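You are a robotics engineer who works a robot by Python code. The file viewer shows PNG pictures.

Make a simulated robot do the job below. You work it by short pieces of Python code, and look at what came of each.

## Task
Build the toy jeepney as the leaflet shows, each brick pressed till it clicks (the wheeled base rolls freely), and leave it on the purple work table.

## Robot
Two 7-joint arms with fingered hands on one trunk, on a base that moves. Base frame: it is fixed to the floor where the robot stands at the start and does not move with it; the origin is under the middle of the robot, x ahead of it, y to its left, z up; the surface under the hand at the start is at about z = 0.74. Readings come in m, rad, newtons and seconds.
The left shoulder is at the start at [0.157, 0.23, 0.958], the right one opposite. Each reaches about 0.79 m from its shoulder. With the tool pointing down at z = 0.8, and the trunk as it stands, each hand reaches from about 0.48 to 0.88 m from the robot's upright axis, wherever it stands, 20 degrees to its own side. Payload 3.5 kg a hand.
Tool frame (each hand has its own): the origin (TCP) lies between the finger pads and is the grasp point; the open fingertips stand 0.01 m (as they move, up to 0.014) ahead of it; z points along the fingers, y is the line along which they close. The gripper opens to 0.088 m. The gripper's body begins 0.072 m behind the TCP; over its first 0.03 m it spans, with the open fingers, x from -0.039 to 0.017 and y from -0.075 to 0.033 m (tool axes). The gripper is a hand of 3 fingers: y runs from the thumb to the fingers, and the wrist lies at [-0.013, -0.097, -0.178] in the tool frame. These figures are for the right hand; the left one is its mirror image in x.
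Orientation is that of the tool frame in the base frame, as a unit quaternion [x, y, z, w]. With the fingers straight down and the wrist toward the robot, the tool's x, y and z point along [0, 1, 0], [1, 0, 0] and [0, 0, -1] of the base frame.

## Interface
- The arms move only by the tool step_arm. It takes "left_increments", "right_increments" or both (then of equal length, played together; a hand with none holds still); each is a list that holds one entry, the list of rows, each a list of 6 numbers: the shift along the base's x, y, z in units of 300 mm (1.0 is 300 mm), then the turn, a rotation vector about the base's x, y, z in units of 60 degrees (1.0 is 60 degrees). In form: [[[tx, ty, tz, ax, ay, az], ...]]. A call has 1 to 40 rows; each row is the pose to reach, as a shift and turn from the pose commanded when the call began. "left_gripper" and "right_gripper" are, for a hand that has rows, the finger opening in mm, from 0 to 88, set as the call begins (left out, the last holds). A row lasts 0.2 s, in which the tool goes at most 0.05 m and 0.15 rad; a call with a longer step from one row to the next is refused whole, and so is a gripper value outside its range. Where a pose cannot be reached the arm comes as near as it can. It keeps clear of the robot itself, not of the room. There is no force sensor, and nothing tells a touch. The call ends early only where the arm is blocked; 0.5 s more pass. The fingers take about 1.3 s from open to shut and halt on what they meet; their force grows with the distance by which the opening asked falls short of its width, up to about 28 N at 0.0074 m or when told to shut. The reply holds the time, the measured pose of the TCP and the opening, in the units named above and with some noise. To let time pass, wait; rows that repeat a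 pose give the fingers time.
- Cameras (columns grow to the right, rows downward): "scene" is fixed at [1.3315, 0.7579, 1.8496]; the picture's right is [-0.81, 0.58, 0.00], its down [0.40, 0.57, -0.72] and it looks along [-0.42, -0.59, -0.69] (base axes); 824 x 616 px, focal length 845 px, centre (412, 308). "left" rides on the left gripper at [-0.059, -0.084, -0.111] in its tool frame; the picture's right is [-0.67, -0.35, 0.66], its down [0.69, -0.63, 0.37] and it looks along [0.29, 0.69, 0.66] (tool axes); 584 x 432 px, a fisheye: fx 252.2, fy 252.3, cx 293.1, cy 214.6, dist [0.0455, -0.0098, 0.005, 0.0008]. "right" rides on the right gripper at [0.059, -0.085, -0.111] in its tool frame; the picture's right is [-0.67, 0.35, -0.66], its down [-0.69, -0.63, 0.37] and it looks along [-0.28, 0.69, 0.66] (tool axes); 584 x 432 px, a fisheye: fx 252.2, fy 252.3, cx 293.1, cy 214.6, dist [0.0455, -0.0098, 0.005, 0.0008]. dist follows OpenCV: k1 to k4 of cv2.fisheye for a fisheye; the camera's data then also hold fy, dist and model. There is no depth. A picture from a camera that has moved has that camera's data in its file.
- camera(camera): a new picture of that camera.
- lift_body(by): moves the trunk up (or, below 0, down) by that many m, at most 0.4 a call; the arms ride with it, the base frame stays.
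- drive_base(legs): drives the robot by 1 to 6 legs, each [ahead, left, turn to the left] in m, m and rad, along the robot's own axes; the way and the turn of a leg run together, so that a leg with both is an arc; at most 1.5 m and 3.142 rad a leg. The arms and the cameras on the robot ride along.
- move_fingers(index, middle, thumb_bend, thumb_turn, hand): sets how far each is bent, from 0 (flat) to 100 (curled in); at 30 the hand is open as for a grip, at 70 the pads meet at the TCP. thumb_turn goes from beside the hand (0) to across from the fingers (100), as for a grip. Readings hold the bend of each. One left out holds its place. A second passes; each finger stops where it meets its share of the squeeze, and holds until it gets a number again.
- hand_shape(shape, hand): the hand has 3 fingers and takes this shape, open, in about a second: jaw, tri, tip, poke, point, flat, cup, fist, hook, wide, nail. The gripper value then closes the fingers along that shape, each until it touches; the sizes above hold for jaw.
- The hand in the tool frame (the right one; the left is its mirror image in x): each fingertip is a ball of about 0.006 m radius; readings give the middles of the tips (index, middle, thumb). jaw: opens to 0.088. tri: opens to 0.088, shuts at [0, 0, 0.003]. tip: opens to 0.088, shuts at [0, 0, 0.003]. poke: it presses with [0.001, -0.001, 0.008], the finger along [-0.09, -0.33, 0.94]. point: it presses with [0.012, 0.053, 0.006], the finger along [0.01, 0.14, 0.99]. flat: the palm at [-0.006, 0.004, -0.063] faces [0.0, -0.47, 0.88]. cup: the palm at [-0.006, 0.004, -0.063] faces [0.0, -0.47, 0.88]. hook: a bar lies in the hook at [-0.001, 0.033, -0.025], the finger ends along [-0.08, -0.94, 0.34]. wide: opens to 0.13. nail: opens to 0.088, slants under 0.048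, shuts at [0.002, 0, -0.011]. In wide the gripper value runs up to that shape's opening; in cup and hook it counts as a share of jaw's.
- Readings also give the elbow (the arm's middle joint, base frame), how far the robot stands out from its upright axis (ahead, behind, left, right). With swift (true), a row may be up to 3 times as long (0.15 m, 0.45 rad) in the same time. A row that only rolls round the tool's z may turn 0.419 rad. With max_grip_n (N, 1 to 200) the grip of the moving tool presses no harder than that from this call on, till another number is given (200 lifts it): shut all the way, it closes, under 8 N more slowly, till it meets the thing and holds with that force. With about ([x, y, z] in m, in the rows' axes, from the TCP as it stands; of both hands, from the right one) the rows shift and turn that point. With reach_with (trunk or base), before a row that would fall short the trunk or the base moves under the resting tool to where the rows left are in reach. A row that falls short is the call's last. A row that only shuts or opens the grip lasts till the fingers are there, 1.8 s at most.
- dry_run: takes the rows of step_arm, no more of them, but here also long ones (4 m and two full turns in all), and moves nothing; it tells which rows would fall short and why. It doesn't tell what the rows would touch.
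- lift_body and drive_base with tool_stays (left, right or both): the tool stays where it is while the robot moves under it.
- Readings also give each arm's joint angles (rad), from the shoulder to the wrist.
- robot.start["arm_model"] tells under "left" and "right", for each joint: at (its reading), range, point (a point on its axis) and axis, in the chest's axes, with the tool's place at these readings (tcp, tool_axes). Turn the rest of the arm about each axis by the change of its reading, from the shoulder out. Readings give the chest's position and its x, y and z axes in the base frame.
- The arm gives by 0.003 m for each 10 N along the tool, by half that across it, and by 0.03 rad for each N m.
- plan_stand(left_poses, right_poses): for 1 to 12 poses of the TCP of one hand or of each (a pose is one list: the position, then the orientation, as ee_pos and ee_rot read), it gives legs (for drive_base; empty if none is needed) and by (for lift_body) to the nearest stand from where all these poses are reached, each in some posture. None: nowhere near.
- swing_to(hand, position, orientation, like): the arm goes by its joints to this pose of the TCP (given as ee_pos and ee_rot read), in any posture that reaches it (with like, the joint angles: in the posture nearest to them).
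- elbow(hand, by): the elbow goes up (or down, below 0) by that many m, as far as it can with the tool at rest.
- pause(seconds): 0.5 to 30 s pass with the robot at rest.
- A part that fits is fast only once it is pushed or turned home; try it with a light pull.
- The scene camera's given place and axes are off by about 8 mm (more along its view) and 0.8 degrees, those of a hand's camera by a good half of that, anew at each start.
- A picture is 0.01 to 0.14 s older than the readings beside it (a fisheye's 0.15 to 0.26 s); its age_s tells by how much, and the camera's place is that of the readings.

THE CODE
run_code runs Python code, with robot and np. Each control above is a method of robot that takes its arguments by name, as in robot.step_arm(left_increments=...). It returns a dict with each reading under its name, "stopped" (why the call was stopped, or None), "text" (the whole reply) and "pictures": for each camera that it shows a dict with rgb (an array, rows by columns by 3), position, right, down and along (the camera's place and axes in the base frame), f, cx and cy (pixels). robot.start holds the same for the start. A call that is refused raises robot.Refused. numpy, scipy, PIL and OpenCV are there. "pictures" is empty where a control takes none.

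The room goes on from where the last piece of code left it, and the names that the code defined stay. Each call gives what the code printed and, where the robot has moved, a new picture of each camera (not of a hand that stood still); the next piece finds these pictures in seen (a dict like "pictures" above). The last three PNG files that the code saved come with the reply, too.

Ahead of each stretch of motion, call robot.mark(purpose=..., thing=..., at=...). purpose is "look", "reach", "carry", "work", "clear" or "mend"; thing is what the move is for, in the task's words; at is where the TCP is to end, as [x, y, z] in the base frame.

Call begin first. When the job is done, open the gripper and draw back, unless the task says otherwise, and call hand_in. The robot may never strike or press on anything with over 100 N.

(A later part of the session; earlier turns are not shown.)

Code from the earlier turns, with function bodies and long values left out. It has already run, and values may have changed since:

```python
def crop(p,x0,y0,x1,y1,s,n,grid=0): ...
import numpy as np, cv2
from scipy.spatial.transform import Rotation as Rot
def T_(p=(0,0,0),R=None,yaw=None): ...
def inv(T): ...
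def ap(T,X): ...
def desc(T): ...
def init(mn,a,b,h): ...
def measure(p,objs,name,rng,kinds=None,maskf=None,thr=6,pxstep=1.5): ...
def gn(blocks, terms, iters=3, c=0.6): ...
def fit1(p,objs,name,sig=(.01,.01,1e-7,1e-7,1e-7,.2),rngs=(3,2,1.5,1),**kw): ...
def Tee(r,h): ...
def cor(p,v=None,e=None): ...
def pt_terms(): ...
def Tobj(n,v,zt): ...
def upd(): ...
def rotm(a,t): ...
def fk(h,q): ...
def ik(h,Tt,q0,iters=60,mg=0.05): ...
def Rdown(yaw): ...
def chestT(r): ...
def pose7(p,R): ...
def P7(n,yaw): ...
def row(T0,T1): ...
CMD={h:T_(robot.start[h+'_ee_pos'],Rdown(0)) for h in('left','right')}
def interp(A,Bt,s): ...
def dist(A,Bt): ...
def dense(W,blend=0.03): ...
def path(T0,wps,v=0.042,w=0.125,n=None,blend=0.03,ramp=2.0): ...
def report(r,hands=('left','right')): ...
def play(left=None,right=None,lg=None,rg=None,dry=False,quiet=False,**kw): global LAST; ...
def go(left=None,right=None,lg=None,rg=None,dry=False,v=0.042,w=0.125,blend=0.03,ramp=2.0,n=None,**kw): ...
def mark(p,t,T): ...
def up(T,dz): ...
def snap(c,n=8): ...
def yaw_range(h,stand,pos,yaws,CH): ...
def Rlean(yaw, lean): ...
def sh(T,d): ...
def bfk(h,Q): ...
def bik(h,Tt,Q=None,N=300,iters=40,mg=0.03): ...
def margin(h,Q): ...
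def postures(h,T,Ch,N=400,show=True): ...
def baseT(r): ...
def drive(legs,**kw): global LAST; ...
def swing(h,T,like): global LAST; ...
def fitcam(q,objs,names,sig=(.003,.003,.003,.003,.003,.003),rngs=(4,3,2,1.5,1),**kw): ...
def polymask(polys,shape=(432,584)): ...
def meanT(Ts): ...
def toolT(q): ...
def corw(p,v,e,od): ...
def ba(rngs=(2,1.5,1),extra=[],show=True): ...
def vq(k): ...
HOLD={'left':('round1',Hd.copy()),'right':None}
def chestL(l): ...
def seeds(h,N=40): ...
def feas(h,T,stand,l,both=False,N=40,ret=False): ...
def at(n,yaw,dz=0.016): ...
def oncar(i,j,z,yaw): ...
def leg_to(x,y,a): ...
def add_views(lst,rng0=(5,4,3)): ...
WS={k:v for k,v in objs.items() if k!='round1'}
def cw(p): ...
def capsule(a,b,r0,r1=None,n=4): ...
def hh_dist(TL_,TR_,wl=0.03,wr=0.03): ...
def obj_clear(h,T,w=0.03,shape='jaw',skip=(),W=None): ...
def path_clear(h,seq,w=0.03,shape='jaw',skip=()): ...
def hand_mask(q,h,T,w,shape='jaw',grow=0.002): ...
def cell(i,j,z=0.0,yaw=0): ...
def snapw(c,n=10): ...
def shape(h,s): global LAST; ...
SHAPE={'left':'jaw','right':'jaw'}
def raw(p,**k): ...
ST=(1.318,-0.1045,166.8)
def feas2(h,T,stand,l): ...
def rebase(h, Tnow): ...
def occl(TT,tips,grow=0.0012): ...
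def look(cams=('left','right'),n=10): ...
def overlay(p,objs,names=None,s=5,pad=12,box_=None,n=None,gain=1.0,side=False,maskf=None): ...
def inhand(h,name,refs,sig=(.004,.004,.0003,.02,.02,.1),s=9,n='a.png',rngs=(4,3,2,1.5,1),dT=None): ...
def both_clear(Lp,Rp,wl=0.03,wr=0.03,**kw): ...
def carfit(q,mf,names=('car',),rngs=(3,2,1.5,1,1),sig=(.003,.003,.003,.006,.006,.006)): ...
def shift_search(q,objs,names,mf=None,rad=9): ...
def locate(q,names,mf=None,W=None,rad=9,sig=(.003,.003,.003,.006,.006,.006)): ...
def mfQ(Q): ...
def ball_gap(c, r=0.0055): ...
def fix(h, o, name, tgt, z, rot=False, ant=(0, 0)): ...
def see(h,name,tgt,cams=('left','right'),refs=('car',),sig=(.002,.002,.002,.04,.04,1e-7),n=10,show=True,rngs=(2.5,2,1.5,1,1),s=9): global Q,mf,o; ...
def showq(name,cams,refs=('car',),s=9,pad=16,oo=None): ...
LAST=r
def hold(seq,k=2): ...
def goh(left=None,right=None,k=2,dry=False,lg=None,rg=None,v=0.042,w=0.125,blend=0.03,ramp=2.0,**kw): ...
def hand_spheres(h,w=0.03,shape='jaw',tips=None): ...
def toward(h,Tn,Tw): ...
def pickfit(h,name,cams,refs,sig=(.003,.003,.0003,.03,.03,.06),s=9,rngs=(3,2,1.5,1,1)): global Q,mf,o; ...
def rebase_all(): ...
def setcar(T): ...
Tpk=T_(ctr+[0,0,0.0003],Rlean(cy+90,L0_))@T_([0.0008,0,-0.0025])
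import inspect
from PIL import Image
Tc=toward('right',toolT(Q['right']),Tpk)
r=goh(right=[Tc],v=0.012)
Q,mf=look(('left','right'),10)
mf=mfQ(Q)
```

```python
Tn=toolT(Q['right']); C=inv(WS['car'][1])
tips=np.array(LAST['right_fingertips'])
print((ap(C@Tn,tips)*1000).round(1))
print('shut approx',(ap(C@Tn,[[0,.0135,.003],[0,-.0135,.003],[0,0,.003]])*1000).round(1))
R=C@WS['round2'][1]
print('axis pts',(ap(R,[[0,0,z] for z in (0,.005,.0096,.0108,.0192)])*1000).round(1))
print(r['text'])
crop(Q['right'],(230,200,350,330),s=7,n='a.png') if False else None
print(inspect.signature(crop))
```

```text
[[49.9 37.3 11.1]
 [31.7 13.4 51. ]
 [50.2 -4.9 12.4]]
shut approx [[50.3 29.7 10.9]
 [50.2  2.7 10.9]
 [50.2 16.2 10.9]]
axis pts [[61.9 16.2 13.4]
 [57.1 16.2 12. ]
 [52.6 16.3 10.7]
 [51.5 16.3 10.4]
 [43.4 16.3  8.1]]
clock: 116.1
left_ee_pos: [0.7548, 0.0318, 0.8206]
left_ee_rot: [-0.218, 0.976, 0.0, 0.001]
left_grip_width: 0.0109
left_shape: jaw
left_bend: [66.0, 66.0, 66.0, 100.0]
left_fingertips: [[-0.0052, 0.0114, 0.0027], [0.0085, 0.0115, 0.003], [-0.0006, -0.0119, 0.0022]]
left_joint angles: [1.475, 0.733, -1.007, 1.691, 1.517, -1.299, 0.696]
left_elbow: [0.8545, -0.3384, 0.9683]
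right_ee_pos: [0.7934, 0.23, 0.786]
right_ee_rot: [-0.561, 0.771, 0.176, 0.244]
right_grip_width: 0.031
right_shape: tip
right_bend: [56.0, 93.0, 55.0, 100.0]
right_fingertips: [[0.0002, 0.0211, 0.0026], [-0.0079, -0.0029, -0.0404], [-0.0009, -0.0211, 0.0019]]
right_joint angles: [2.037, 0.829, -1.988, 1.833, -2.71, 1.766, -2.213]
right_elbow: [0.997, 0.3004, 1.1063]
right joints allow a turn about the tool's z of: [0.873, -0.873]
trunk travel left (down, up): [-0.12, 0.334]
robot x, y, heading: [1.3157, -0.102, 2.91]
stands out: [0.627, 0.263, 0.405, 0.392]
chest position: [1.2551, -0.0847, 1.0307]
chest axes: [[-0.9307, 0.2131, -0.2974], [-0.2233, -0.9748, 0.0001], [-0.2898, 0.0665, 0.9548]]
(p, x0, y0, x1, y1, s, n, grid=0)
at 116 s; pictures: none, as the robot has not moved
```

```python
T1=CMD['right']@T_([0,0,-0.0010])
r=play(right=[T1]*6,rg=0,max_grip_n=5)
Q,mf=look(('left','right'),10)
for c in Q: 
    Q[c]=locate(Q[c],('car',),mf); print(c,Q[c]['fit'],((toolT(Q[c])[:3,3]-CMD[c][:3,3])*1000).round(2))
mf=mfQ(Q); o=dict(WS); b,st=fit1([Q[c] for c in Q],o,'round2',sig=(.002,.002,.002,.08,.08,1e-7),rngs=(2.5,2,1.5,1,1),maskf=mf)
print(st,desc(C@o['round2'][1]),'in hand',desc(inv(toolT(Q['right']))@o['round2'][1]))
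tips=np.array(LAST['right_fingertips']); print((ap(C@toolT(Q['right']),tips)*1000).round(1)); print((ap(inv(o['round2'][1])@toolT(Q['right']),tips)*1000).round(1))
showq('round2',('left','right'),('car',),s=7,pad=40)
```

```text
t=118.4 stopped: None
  right [0.7931, 0.2295, 0.7862] err mm [-3.7  3.7  0.5] rot mrad [-6.  2.  2.] w 0.0145 tips [[0.9, 9.8, 3.1], [-6.8, -2.3, -47.4], [-0.5, -14.3, 1.8]]
left (1510, 0.32, 0.38) [-0.99 -0.73 -1.34]
right (4305, 0.41, 0.5) [ 0.19 -0.49 -2.64]
[(66, 69, 0.26), (120, 122, 0.21)] mm[62.30 17.22 14.61] yaw 177.88 pitch -73.00 roll -175.98 in hand mm[-11.70 1.29 6.73] yaw 178.49 pitch 71.87 roll -179.24
[[49.9 25.8 10.3]
 [27.1 13.8 56.1]
 [50.2  1.7 12.2]]
[[ -0.4   9.   12.8]
 [ 49.9  -3.2  21.6]
 [  1.1 -15.1  12.8]]
at 118 s; pictures: scene, right, a.png, b.png
```

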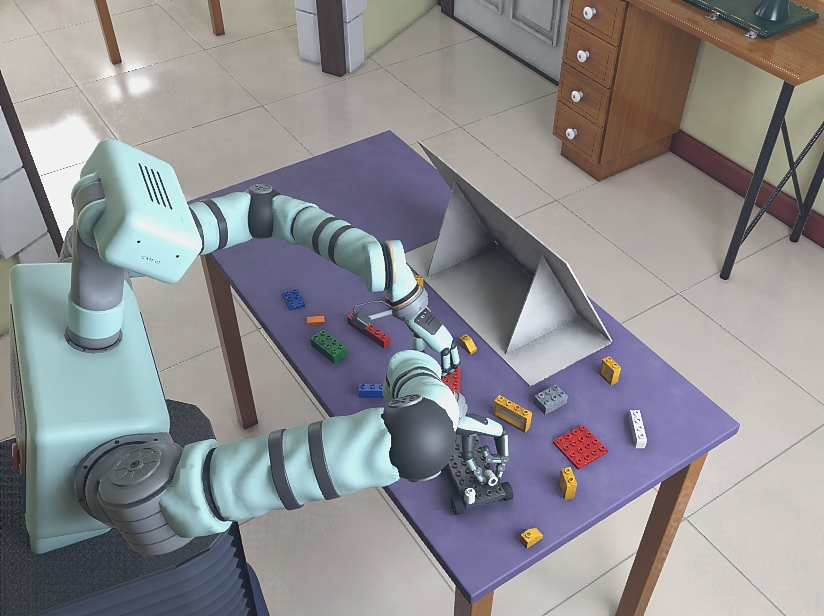

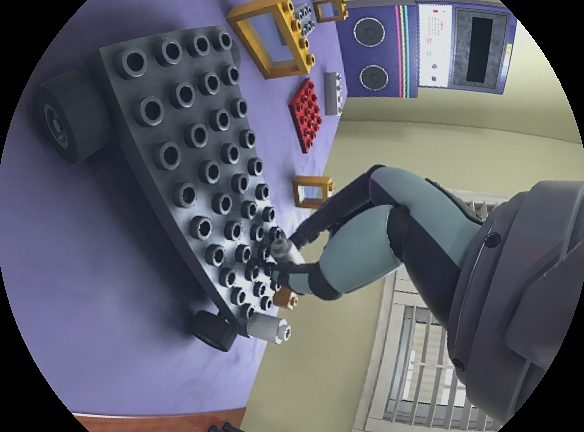

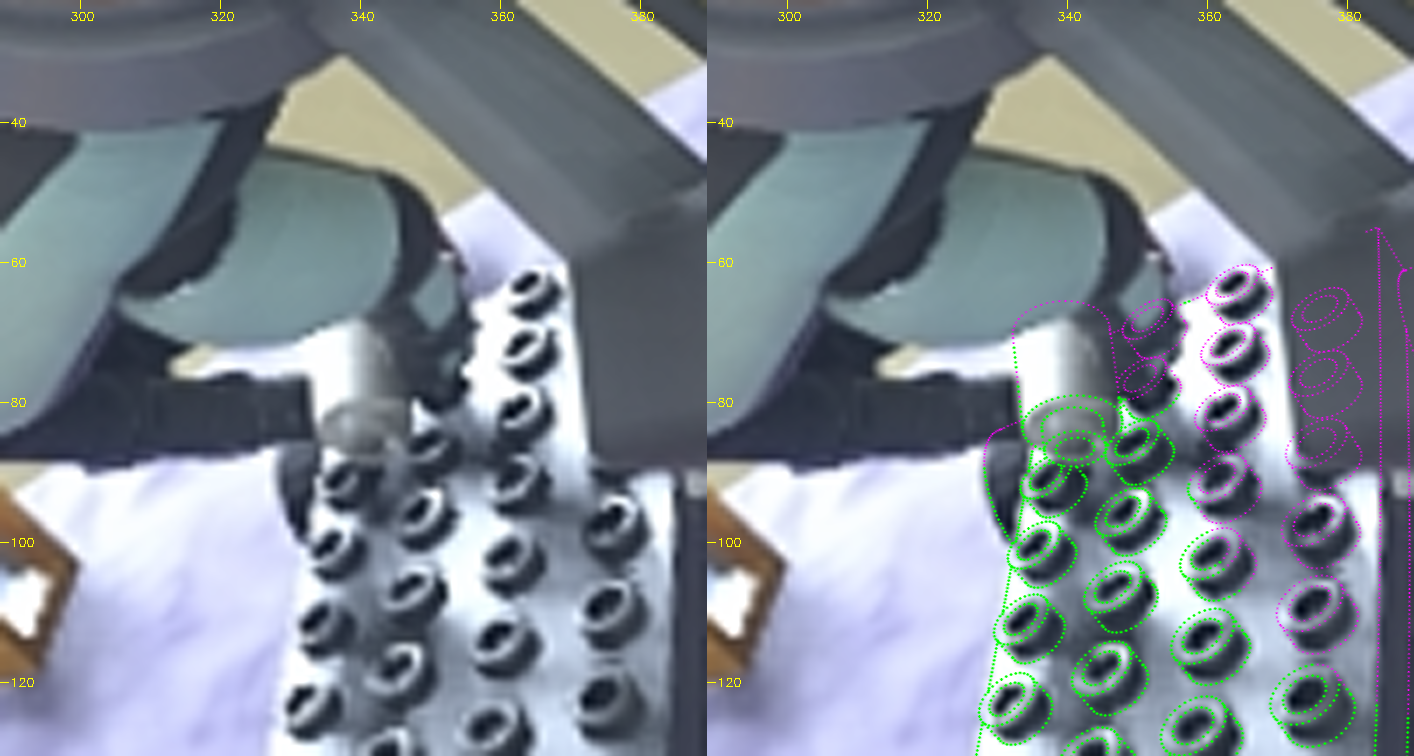

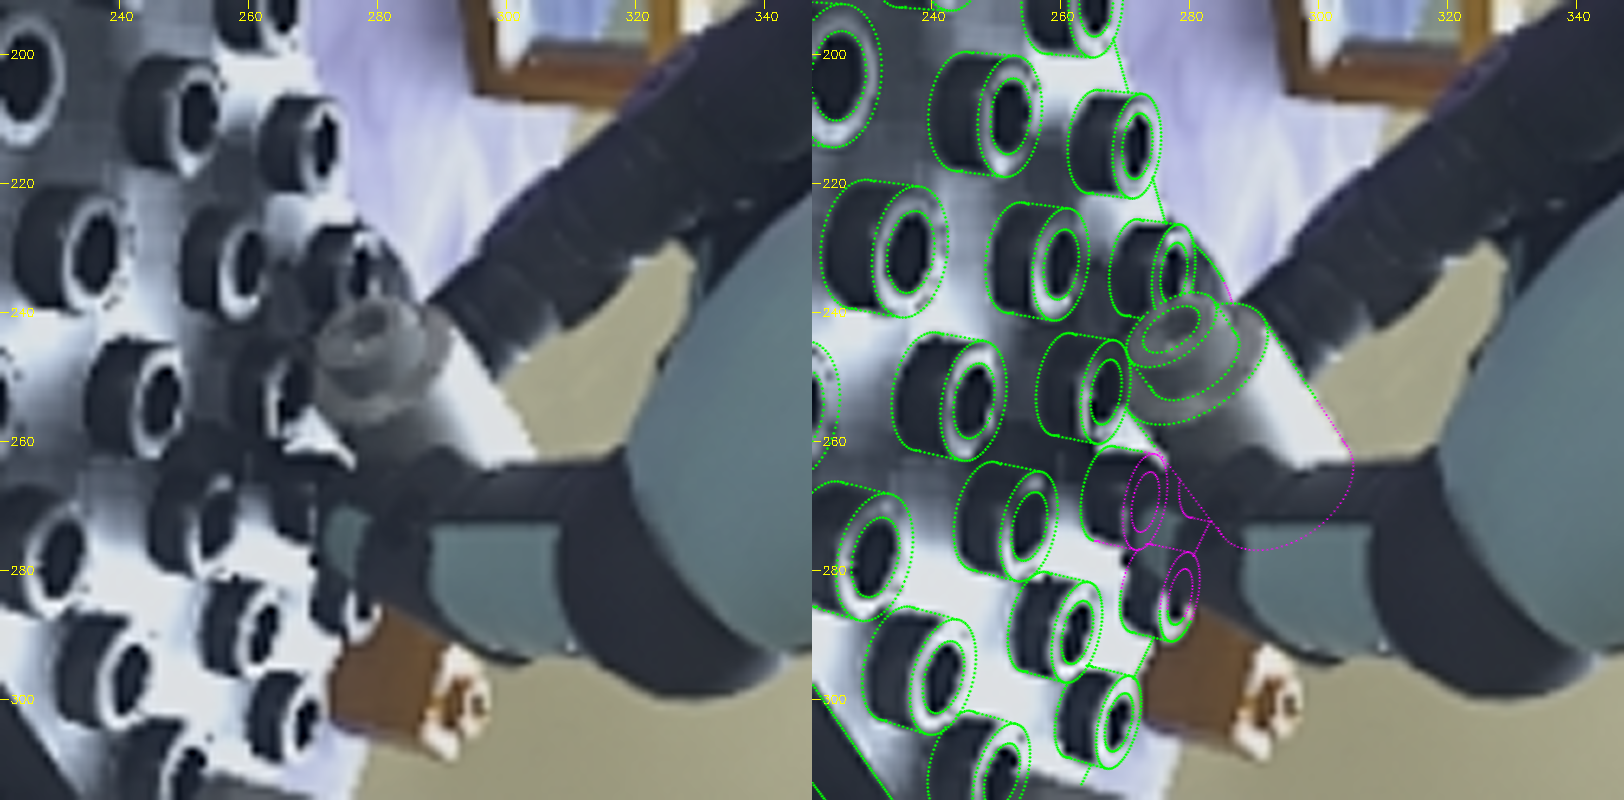

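```python
HOLD['right']=('round2',inv(toolT(Q['right']))@o['round2'][1])
H=HOLD['right'][1]
tg=cell(9,3,0,0); print(desc(tg))
cy=71.65
ax=H[:3,2]; print(ax)
def uprightT(yaw,z):
    # tool pose with held axis vertical, closing direction about yaw
    R0=Rlean(yaw,-72); a=R0@ax; v=np.cross(a,[0,0,1]); Rr=Rot.from_rotvec(v/np.linalg.norm(v)*np.arcsin(np.linalg.norm(v))).as_matrix()@R0
    return T_(tg[:3,3]+[0,0,z]-Rr@H[:3,3],Rr)
for yaw in (cy+90,cy+75,cy+60,cy+105):
    T=uprightT(yaw,0.002); print(yaw,desc(T),obj_clear('right',T,14,'tip',('round2',)),feas2('right',T,ST,0.07))
```

```text
mm[796.64 249.82 769.66] yaw 71.65 pitch 0.00 roll 0.00
[ 0.94956726 -0.03829118 -0.31121665]
161.65 mm[798.26 252.18 784.91] yaw -115.02 pitch -71.73 roll -172.99 [(np.float64(0.019863065850659715), 'slope1'), (np.float64(0.023415237052059154), 'car'), (np.float64(0.042765378308329965), 'r1'), (np.float64(0.06799052630930827), 'winC'), (np.float64(0.12709564730637352), 'roofB'), (np.float64(0.15290442262784038), 'scr'), (np.float64(0.19954449844656824), 'grey'), (np.float64(0.22992931742923717), 'white'), (np.float64(0.23138390086369334), 'winA'), (np.float64(0.24737425336664176), 'roofA'), (np.float64(0.29638707629342714), 'blue'), (np.float64(0.31196985998474047), 'winD'), (np.float64(0.32409145422316255), 'leaflet'), (np.float64(0.3360000069536215), 'slope2'), (np.float64(0.4066726876653255), 'red1'), (np.float64(0.41919833259312483), 'red2'), (np.float64(0.4272202502624058), 'green'), (np.float64(0.5060789321549611), 'winB'), (np.float64(0.5244524713451971), 'tile'), (np.float64(0.5736292423606317), 'brown'), (np.float64(0.5853065760897894), 'bplate')]  +  0.86 [ 1.0  1.4 -1.2  1.7  0.5  0.4  2.0] z0.98 -  0.85 [ 1.4  1.4 -1.7  1.7 -1.9 -0.6 -1.2] z1.02
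146.65 mm[798.81 251.68 784.91] yaw -130.02 pitch -71.73 roll -172.99 [(np.float64(0.020217083239331864), 'slope1'), (np.float64(0.026274487218820808), 'car'), (np.float64(0.033599914346752816), 'r1'), (np.float64(0.0787390761773824), 'winC'), (np.float64(0.13825814910218542), 'roofB'), (np.float64(0.16241349584224468), 'scr'), (np.float64(0.20985644847291568), 'grey'), (np.float64(0.22535517782019376), 'winA'), (np.float64(0.2411258304351786), 'white'), (np.float64(0.25283779723199434), 'roofA'), (np.float64(0.29129451267206663), 'blue'), (np.float64(0.3233750244323442), 'winD'), (np.float64(0.33250490524599396), 'leaflet'), (np.float64(0.3429677705612271), 'slope2'), (np.float64(0.40532687511768895), 'red1'), (np.float64(0.42096338609842854), 'green'), (np.float64(0.42430619034619366), 'red2'), (np.float64(0.5118010024529526), 'winB'), (np.float64(0.5190244628264541), 'tile'), (np.float64(0.5514861036784018), 'bplate'), (np.float64(0.576214276770989), 'brown')]  +  0.65 [ 0.8  1.3 -1.0  1.9  2.1  0.2  0.5] z0.95 -  0.67 [ 0.4  1.0 -0.4  1.8  1.1 -0.3  1.4] z0.86
131.65 mm[799.22 251.06 784.91] yaw -145.02 pitch -71.73 roll -172.99 [(np.float64(0.023730800812232174), 'r1'), (np.float64(0.023772249873443514), 'slope1'), (np.float64(0.024027926158560683), 'car'), (np.float64(0.0902403122866881), 'winC'), (np.float64(0.1493614553914688), 'roofB'), (np.float64(0.17028268315511075), 'scr'), (np.float64(0.2173667890907127), 'winA'), (np.float64(0.2187231466486198), 'grey'), (np.float64(0.25262023726749294), 'white'), (np.float64(0.2530229103616211), 'roofA'), (np.float64(0.28405904377021796), 'blue'), (np.float64(0.3339797627703302), 'winD'), (np.float64(0.33886896282683054), 'leaflet'), (np.float64(0.34762219161460994), 'slope2'), (np.float64(0.3696116699933886), 'green'), (np.float64(0.3989583672071018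), 'red1'), (np.float64(0.4089195263310047), 'tile'), (np.float64(0.42061597703046355), 'red2'), (np.float64(0.42146372524376147), 'bplate'), (np.float64(0.5097619651478009), 'winB'), (np.float64(0.5640965278637888), 'brown')]  +  0.49 [ 1.6  1.4 -2.0  2.0  2.2  1.0  0.4] z1.05 -  0.50 [ 1.6  1.3 -2.1  2.0 -0.4 -1.0 -2.2] z1.05
176.65 mm[797.59 252.52 784.91] yaw -100.02 pitch -71.73 roll -172.99 [(np.float64(0.019494716544053145), 'car'), (np.float64(0.02021255904821729), 'slope1'), (np.float64(0.051066603129271755), 'r1'), (np.float64(0.058765553802348096), 'winC'), (np.float64(0.11671828712353692), 'roofB'), (np.float64(0.1421609943973055), 'scr'), (np.float64(0.18832250923074234), 'grey'), (np.float64(0.21989118008926575), 'white'), (np.float64(0.23330877416958404), 'winA'), (np.float64(0.2398103398027532), 'roofA'), (np.float64(0.2931526843710879), 'blue'), (np.float64(0.30049702411491724), 'winD'), (np.float64(0.31406741317065034), 'leaflet'), (np.float64(0.3270675775521058), 'slope2'), (np.float64(0.40100792280698405), 'red1'), (np.float64(0.4117865073486905), 'red2'), (np.float64(0.4279621387569013), 'green'), (np.float64(0.49810554103276583), 'winB'), (np.float64(0.5211176584489835), 'tile'), (np.float64(0.5668214908304383), 'brown'), (np.float64(0.5823034171530256), 'bplate')]  +  0.92 [ 1.3  1.3 -1.6  1.4  0.2  0.8  2.1] z1.00 -  0.65 [ 1.5  1.3 -1.9  1.4 -2.2 -0.9 -0.8] z1.03
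at 118 s; pictures: none, as the robot has not moved
```

```python
Tn=toolT(Q['right']); 
Th=uprightT(cy+90,0.009)
c0=ap(Tn@H,[[0,0,.012]])[0]
def about(Ta,Tb,s,dz):
    T=interp(Ta,Tb,s); return up(T,dz)
A=CMD['right']
W=[up(A,0.016),up(interp(A,Th,0.15),0.032),up(interp(A,Th,0.5),0.036),up(interp(A,Th,0.88),0.026),up(Th,0.012),Th]
print(path_clear('right',W,0.014,'tip',('round2',)))
go(right=W,dry=True)
Thold=T_(cell(0.6,1.5,0.0155,0)[:3,3],Rdown(120)); print(desc(Thold))
WL=[CMD['left'],CMD['left'],up(interp(CMD['left'],Thold,0.6),0.025),up(Thold,0.02),up(Thold,0.005)]
pr=path(CMD['right'],W,0.042,0.125,None,0.03,2.0); print(len(pr))
pl=[CMD['left']]*6+path(CMD['left'],WL[2:],0.042,0.125,len(pr)-6,0.03,2.0)
print([round(hh_dist(a,b)*1000) if np.isscalar(hh_dist(a,b)) else hh_dist(a,b) for a,b in zip(pl,pr)])
play(left=pl,right=pr,dry=True)
```

```text
[('car', 4), ('r1', 15), ('slope1', 28), ('winA', 53)]
every row is in reach
mm[777.10 114.70 785.16] yaw -150.00 pitch 0.00 roll -180.00
18
[60, 71, 76, 86, 99, 114, 127, 136, 143, 136, 128, 120, 112, 104, 97, 91, 92, 94]
every row is in reach
left fingertips at the last pose, as now bent (base frame): [[0.775, 0.128, 0.787], [0.763, 0.121, 0.787], [0.782, 0.107, 0.787]]
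right fingertips at the last pose, as now bent (base frame): [[0.785, 0.256, 0.792], [0.813, 0.3, 0.8], [0.808, 0.25, 0.792]]
at 118 s; pictures: scene
```

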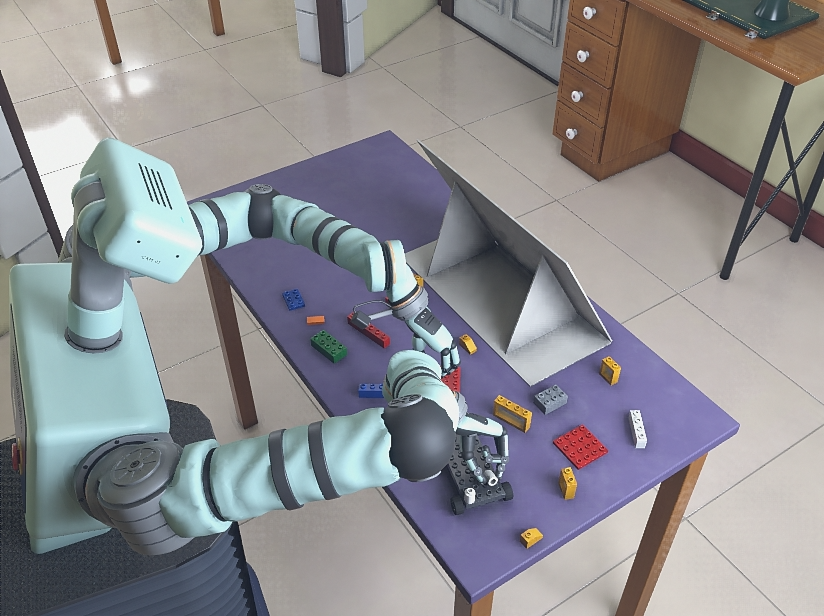

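```python
W[-1]=up(Th,0.002)
pr=path(CMD['right'],W,0.042,0.115,None,0.03,2.5)
pl=[CMD['left']]*6+path(CMD['left'],WL[2:],0.042,0.125,len(pr)-6,0.03,2.0)
mark('carry','white round brick',Th)
r=play(left=hold(pl,2),right=hold(pr,2)); print(r['right_joint angles'])
see('right','round2',tg,sig=(.002,.002,.002,.1,.1,1e-7),rngs=(4,3,2,1.5,1,1))
```

```text
t=123.7 stopped: None
  left [0.7764, 0.1159, 0.7908] err mm [-0.7  1.2  0.6] rot mrad [-1.  2. -2.] w 0.0109 tips [[-5.2, 11.4, 2.7], [8.5, 11.5, 3.0], [-0.6, -11.9, 2.2]]
  right [0.7967, 0.2546, 0.7946] err mm [-1.6  2.4  0.7] rot mrad [-6.  2. -2.] w 0.0138 tips [[0.9, 9.8, 3.1], [-7.6, -2.1, -47.0], [-0.5, -14.3, 1.8]]
[0.539, 1.093, -0.403, 1.677, -1.096, 0.475, -3.004]
left (2694, 0.31, 0.46) seen-cmd [-0.03 -0.02 -0.9 ] [-3.8  1.6 -7.8] seen-given [-0.65  0.98 -0.67]
right (2367, 0.35, 0.34) seen-cmd [1.29 2.44 1.54] [-5.4  2.3 -7.1] seen-given [0.72 3.08 0.73]
prior mm[2.65 -0.43 12.56] yaw 0.06 pitch 0.34 roll 0.03
fit   mm[1.45 -0.48 13.03] yaw 0.07 pitch 1.80 roll 0.45 [(120, 121, 0.34), (121, 129, 0.24)] [ 0.33  0.32  0.14 16.89 16.84  0.  ]
in hand mm[-10.89 1.23 7.73] yaw 178.41 pitch 70.40 roll -178.89
at 124 s; pictures: scene, right, left, a.png, b.png
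```

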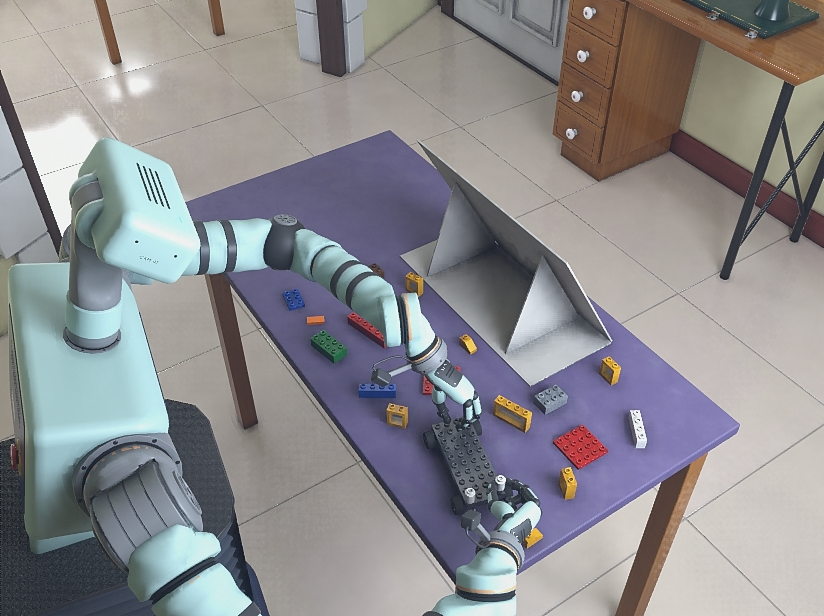

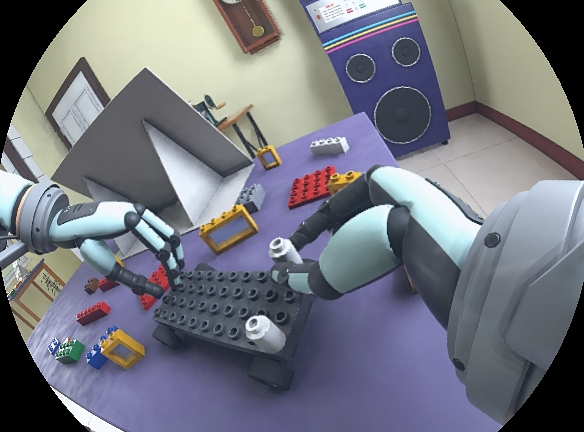

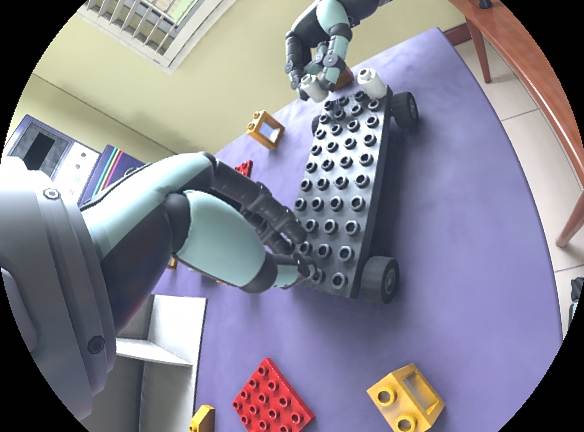

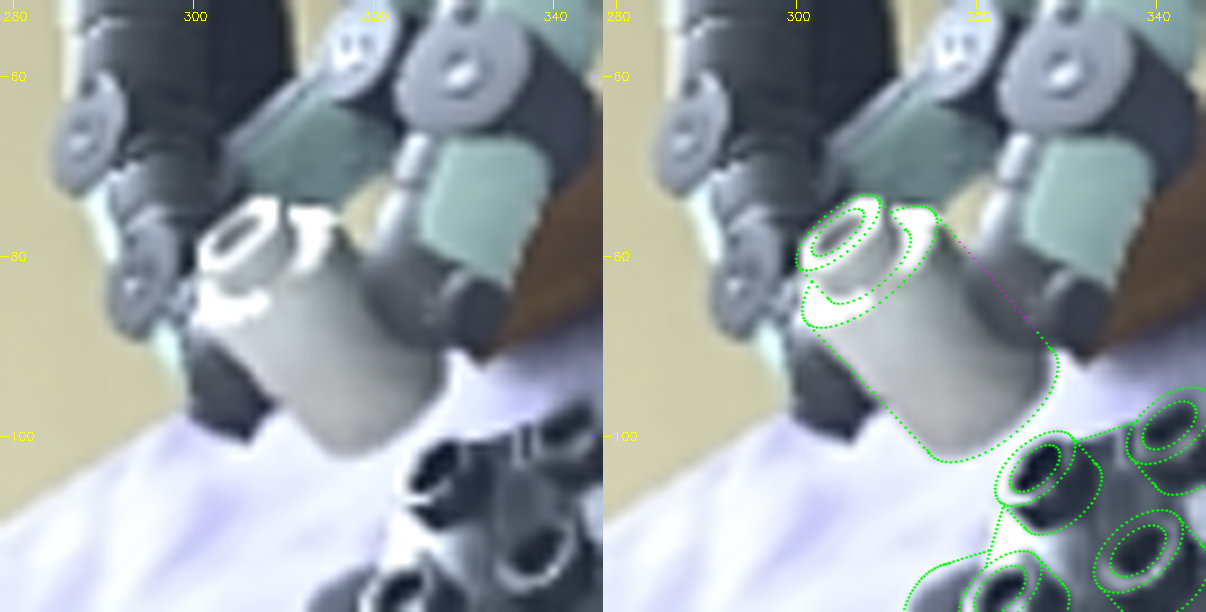

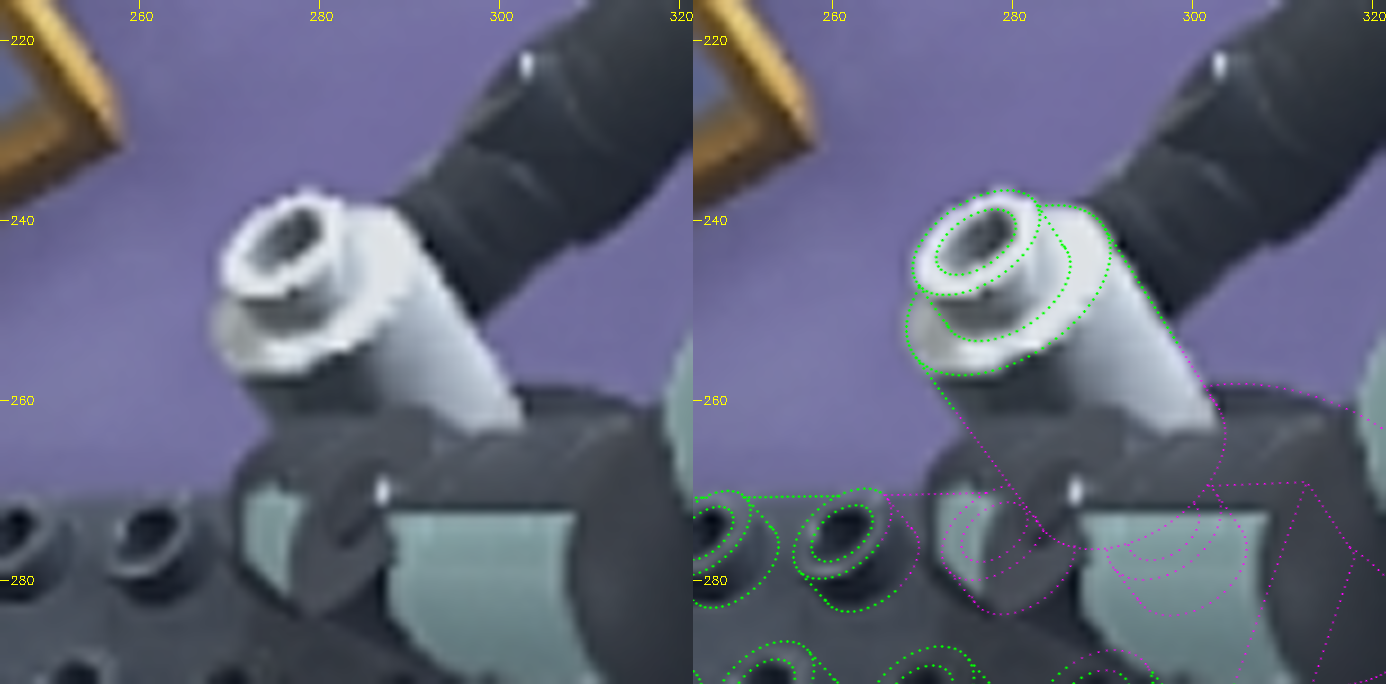

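```python
Tl=toward('left',toolT(Q['left']),up(Thold,-0.0001)); Tl[:3,:3]=CMD['left'][:3,:3]
Tr=fix('right',o,'round2',tg,0.0062,rot=True,ant=(0.0003,0.00015))
print(desc(Tr),desc(CMD['right']))
r=goh(left=[Tl],right=[Tr],v=0.008); print(r['right_joint angles'])
see('right','round2',tg,sig=(.002,.002,.002,.04,.04,1e-7))
```

```text
mm[797.08 250.93 787.21] yaw -115.73 pitch -69.88 roll -172.29 mm[798.26 252.18 793.91] yaw -115.02 pitch -71.73 roll -172.99
t=124.7 stopped: None
  left [0.7771, 0.1153, 0.7852] err mm [-0.   0.6 -0.8] rot mrad [-1.  2. -2.] w 0.0109 tips [[-5.2, 11.4, 2.7], [8.5, 11.5, 3.0], [-0.6, -11.9, 2.2]]
  right [0.7947, 0.2558, 0.7872] err mm [-2.4  4.9 -0. ] rot mrad [-9.  3. -0.] w 0.0138 tips [[0.9, 9.8, 3.1], [-7.6, -2.1, -47.0], [-0.5, -14.3, 1.8]]
[0.539, 1.073, -0.391, 1.672, -1.197, 0.497, -2.944]
left (2670, 0.34, 0.46) seen-cmd [ 0.24  0.37 -1.29] [-2.  -0.6 -8.7] seen-given [-0.77  1.   -1.25]
right (2353, 0.36, 0.34) seen-cmd [1.38 2.72 1.61] [-7.5  3.3 -6.6] seen-given [1.96 2.42 1.03]
prior mm[0.57 0.15 6.27] yaw 0.03 pitch 0.14 roll 0.00
fit   mm[0.42 0.36 5.87] yaw 0.03 pitch -0.49 roll -0.24 [(120, 120, 0.23), (120, 129, 0.21)] [ 0.3   0.29  0.13 15.14 15.26  0.  ]
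in hand mm[-11.21 1.45 7.99] yaw 178.45 pitch 71.02 roll -179.11
at 125 s; pictures: scene, right, left, a.png, b.png
```

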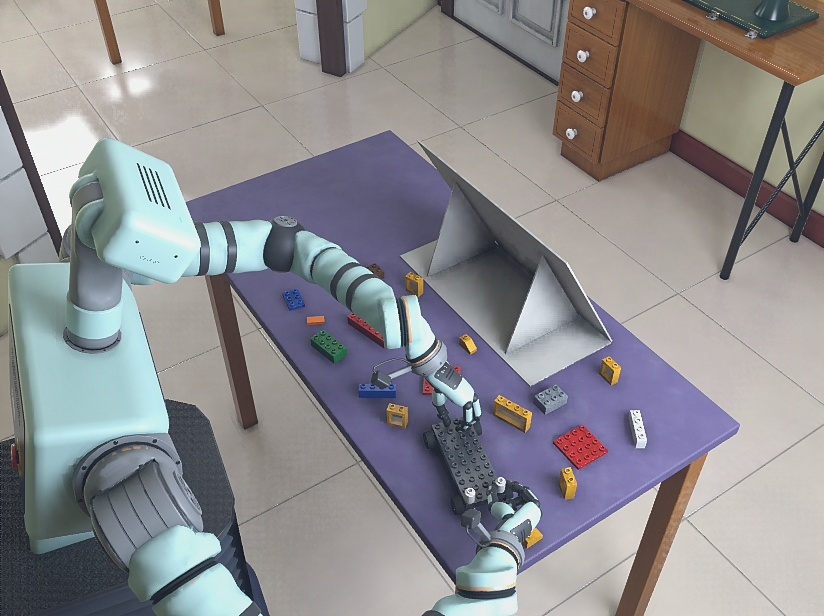

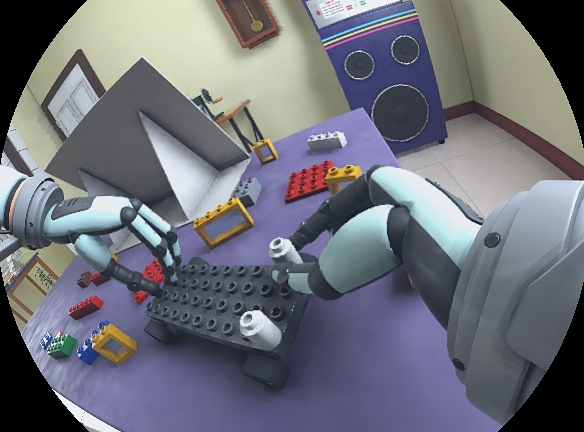

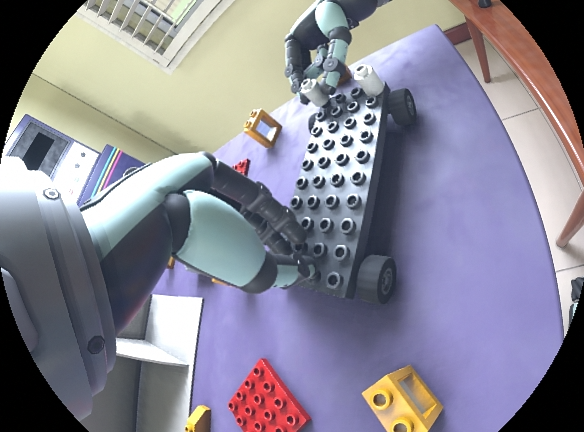

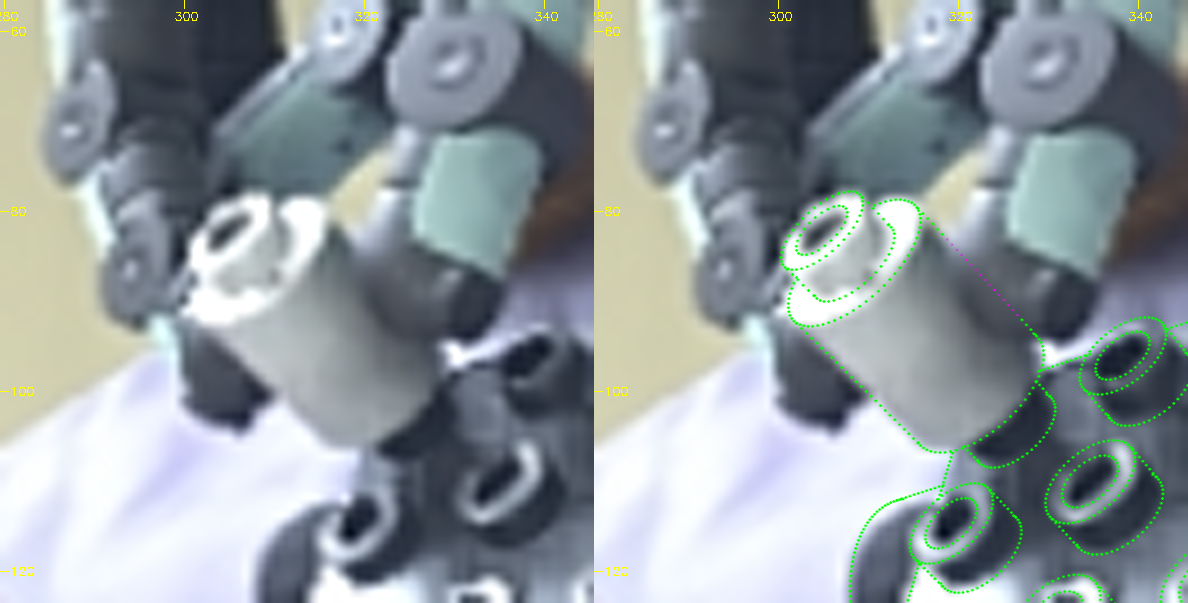

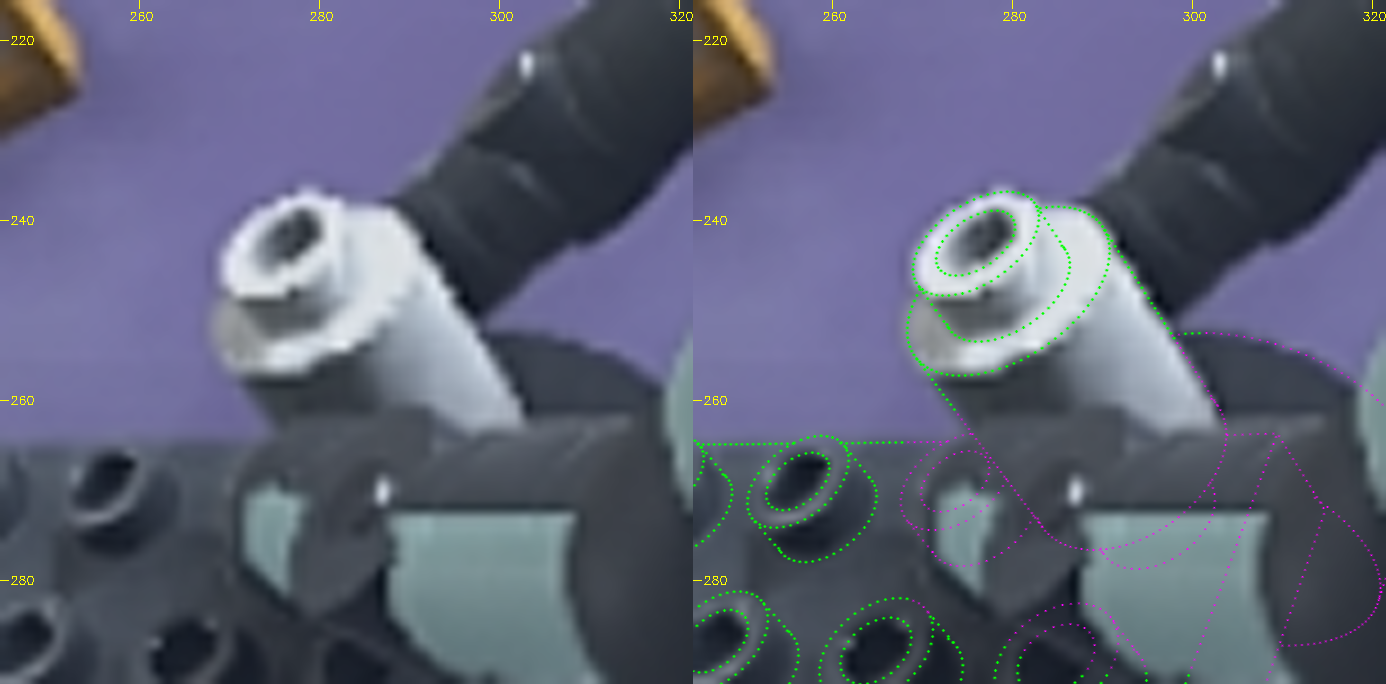

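```python
mark('work','white round brick',tg)
Tr=fix('right',o,'round2',tg,0.0013,ant=(0.0003,0.0002))
r=goh(right=[Tr],v=0.003)
see('right','round2',tg,sig=(.002,.002,.002,.04,.04,1e-7))
```

```text
t=126.0 stopped: None
  right [0.7939, 0.2539, 0.7834] err mm [-3.3  3.1  0.8] rot mrad [-9.  3. -0.] w 0.014 tips [[0.9, 9.8, 3.1], [-7.6, -2.1, -47.0], [1.0, -14.5, 1.1]]
left (2667, 0.32, 0.46) seen-cmd [ 0.58  0.85 -1.13] [-3.9 -0.4 -7.7] seen-given [-0.48  1.69 -1.03]
right (2333, 0.36, 0.35) seen-cmd [1.24 2.88 2.72] [-6.7  5.8 -5.3] seen-given [1.78 2.16 2.35]
prior mm[0.40 0.42 2.41] yaw 0.11 pitch -0.49 roll -0.09
fit   mm[0.17 0.08 3.26] yaw 0.09 pitch 1.23 roll -0.88 [(119, 120, 0.29), (129, 130, 0.29)] [ 0.31  0.31  0.14 16.13 15.57  0.  ]
in hand mm[-10.35 1.08 7.93] yaw 178.40 pitch 69.30 roll -179.93
at 126 s; pictures: scene, right, a.png, b.png
```

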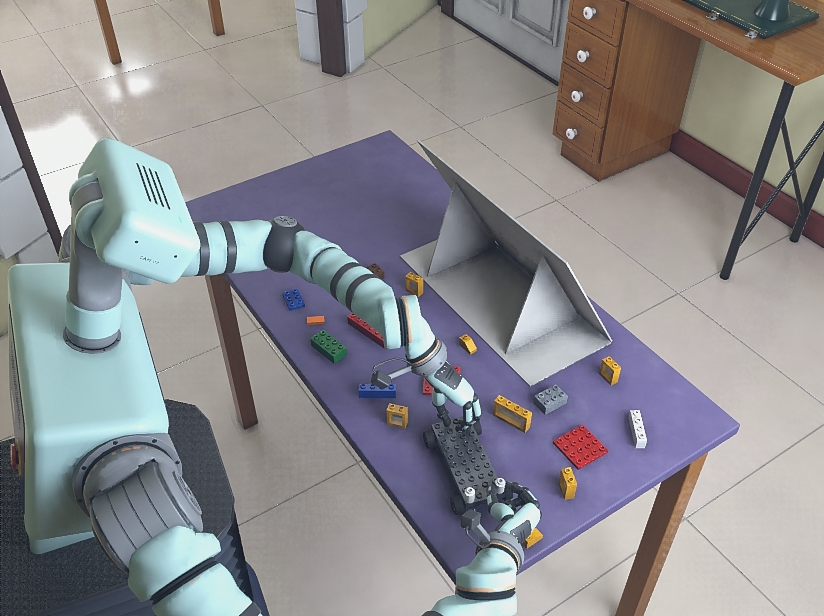

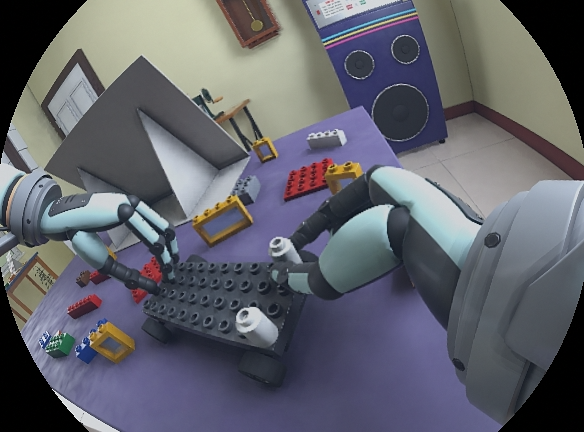

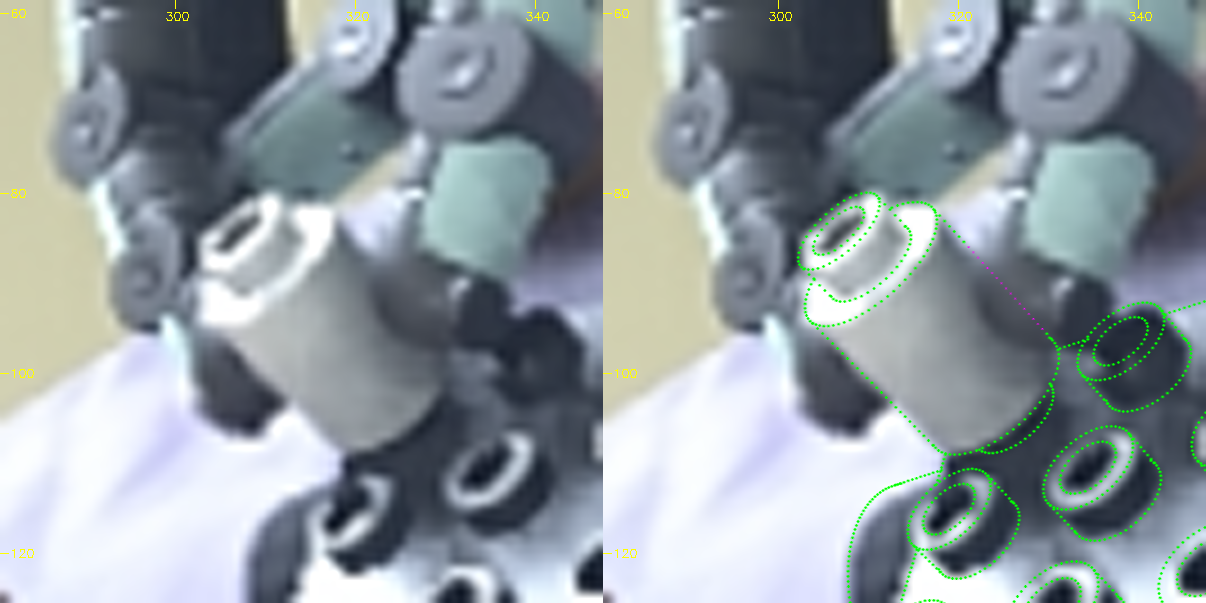

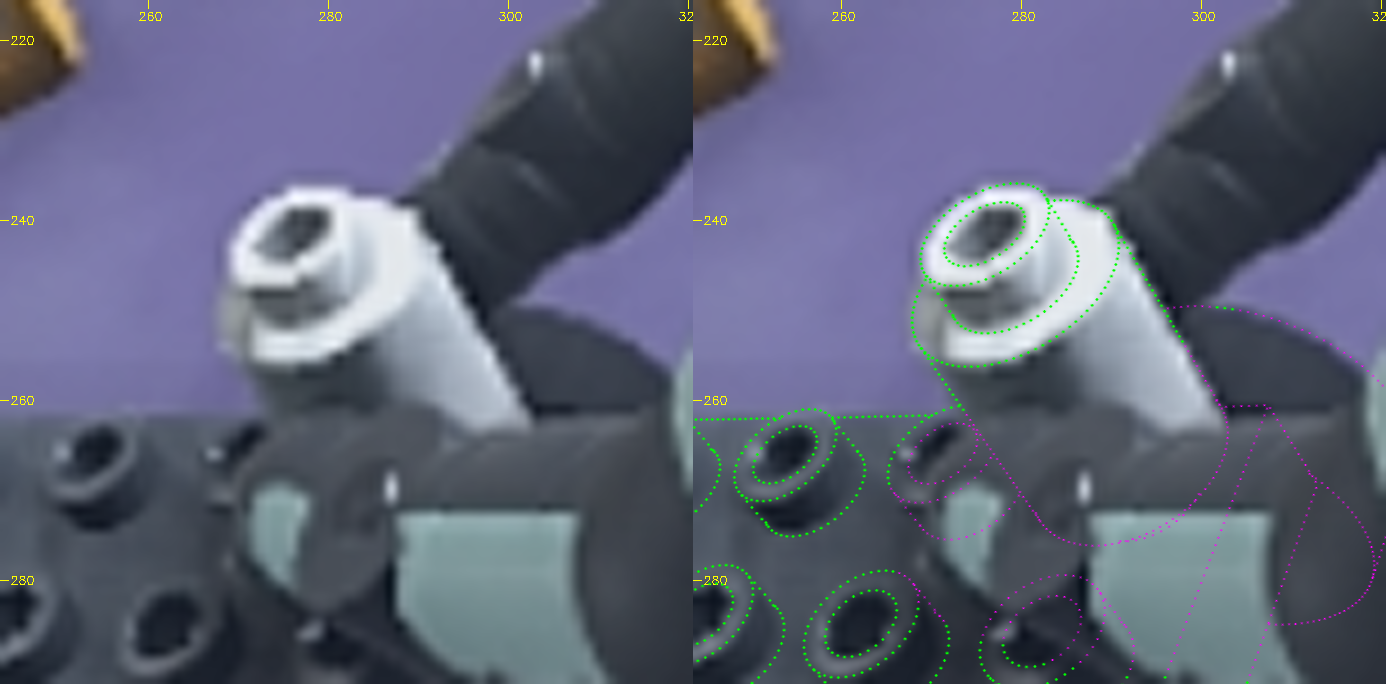

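```python
r=goh(right=[up(CMD['right'],-0.0025)],v=0.002)
see('right','round2',tg,sig=(.002,.002,.002,.04,.04,1e-7))
```

```text
t=127.3 stopped: None
  right [0.7939, 0.2541, 0.7824] err mm [-3.3  3.3  2.3] rot mrad [-9.  3. -0.] w 0.0141 tips [[0.9, 9.8, 3.1], [-7.6, -2.1, -47.0], [1.0, -14.5, 1.1]]
left (2655, 0.33, 0.45) seen-cmd [ 0.66  1.31 -1.26] [-3.   0.1 -8.4] seen-given [-0.38  2.15 -1.17]
right (2354, 0.37, 0.34) seen-cmd [1.62 3.51 3.11] [-7.2  5.7 -5.6] seen-given [1.32 3.33 2.32]
prior mm[0.89 -0.08 1.16] yaw 0.07 pitch 1.25 roll -0.90
fit   mm[0.33 0.12 1.68] yaw 0.02 pitch 4.02 roll -1.32 [(117, 117, 0.27), (128, 130, 0.28)] [ 0.32  0.31  0.14 16.3  16.    0.  ]
in hand mm[-9.66 1.26 8.27] yaw 178.42 pitch 66.54 roll 179.66
at 127 s; pictures: scene, a.png, b.png
```

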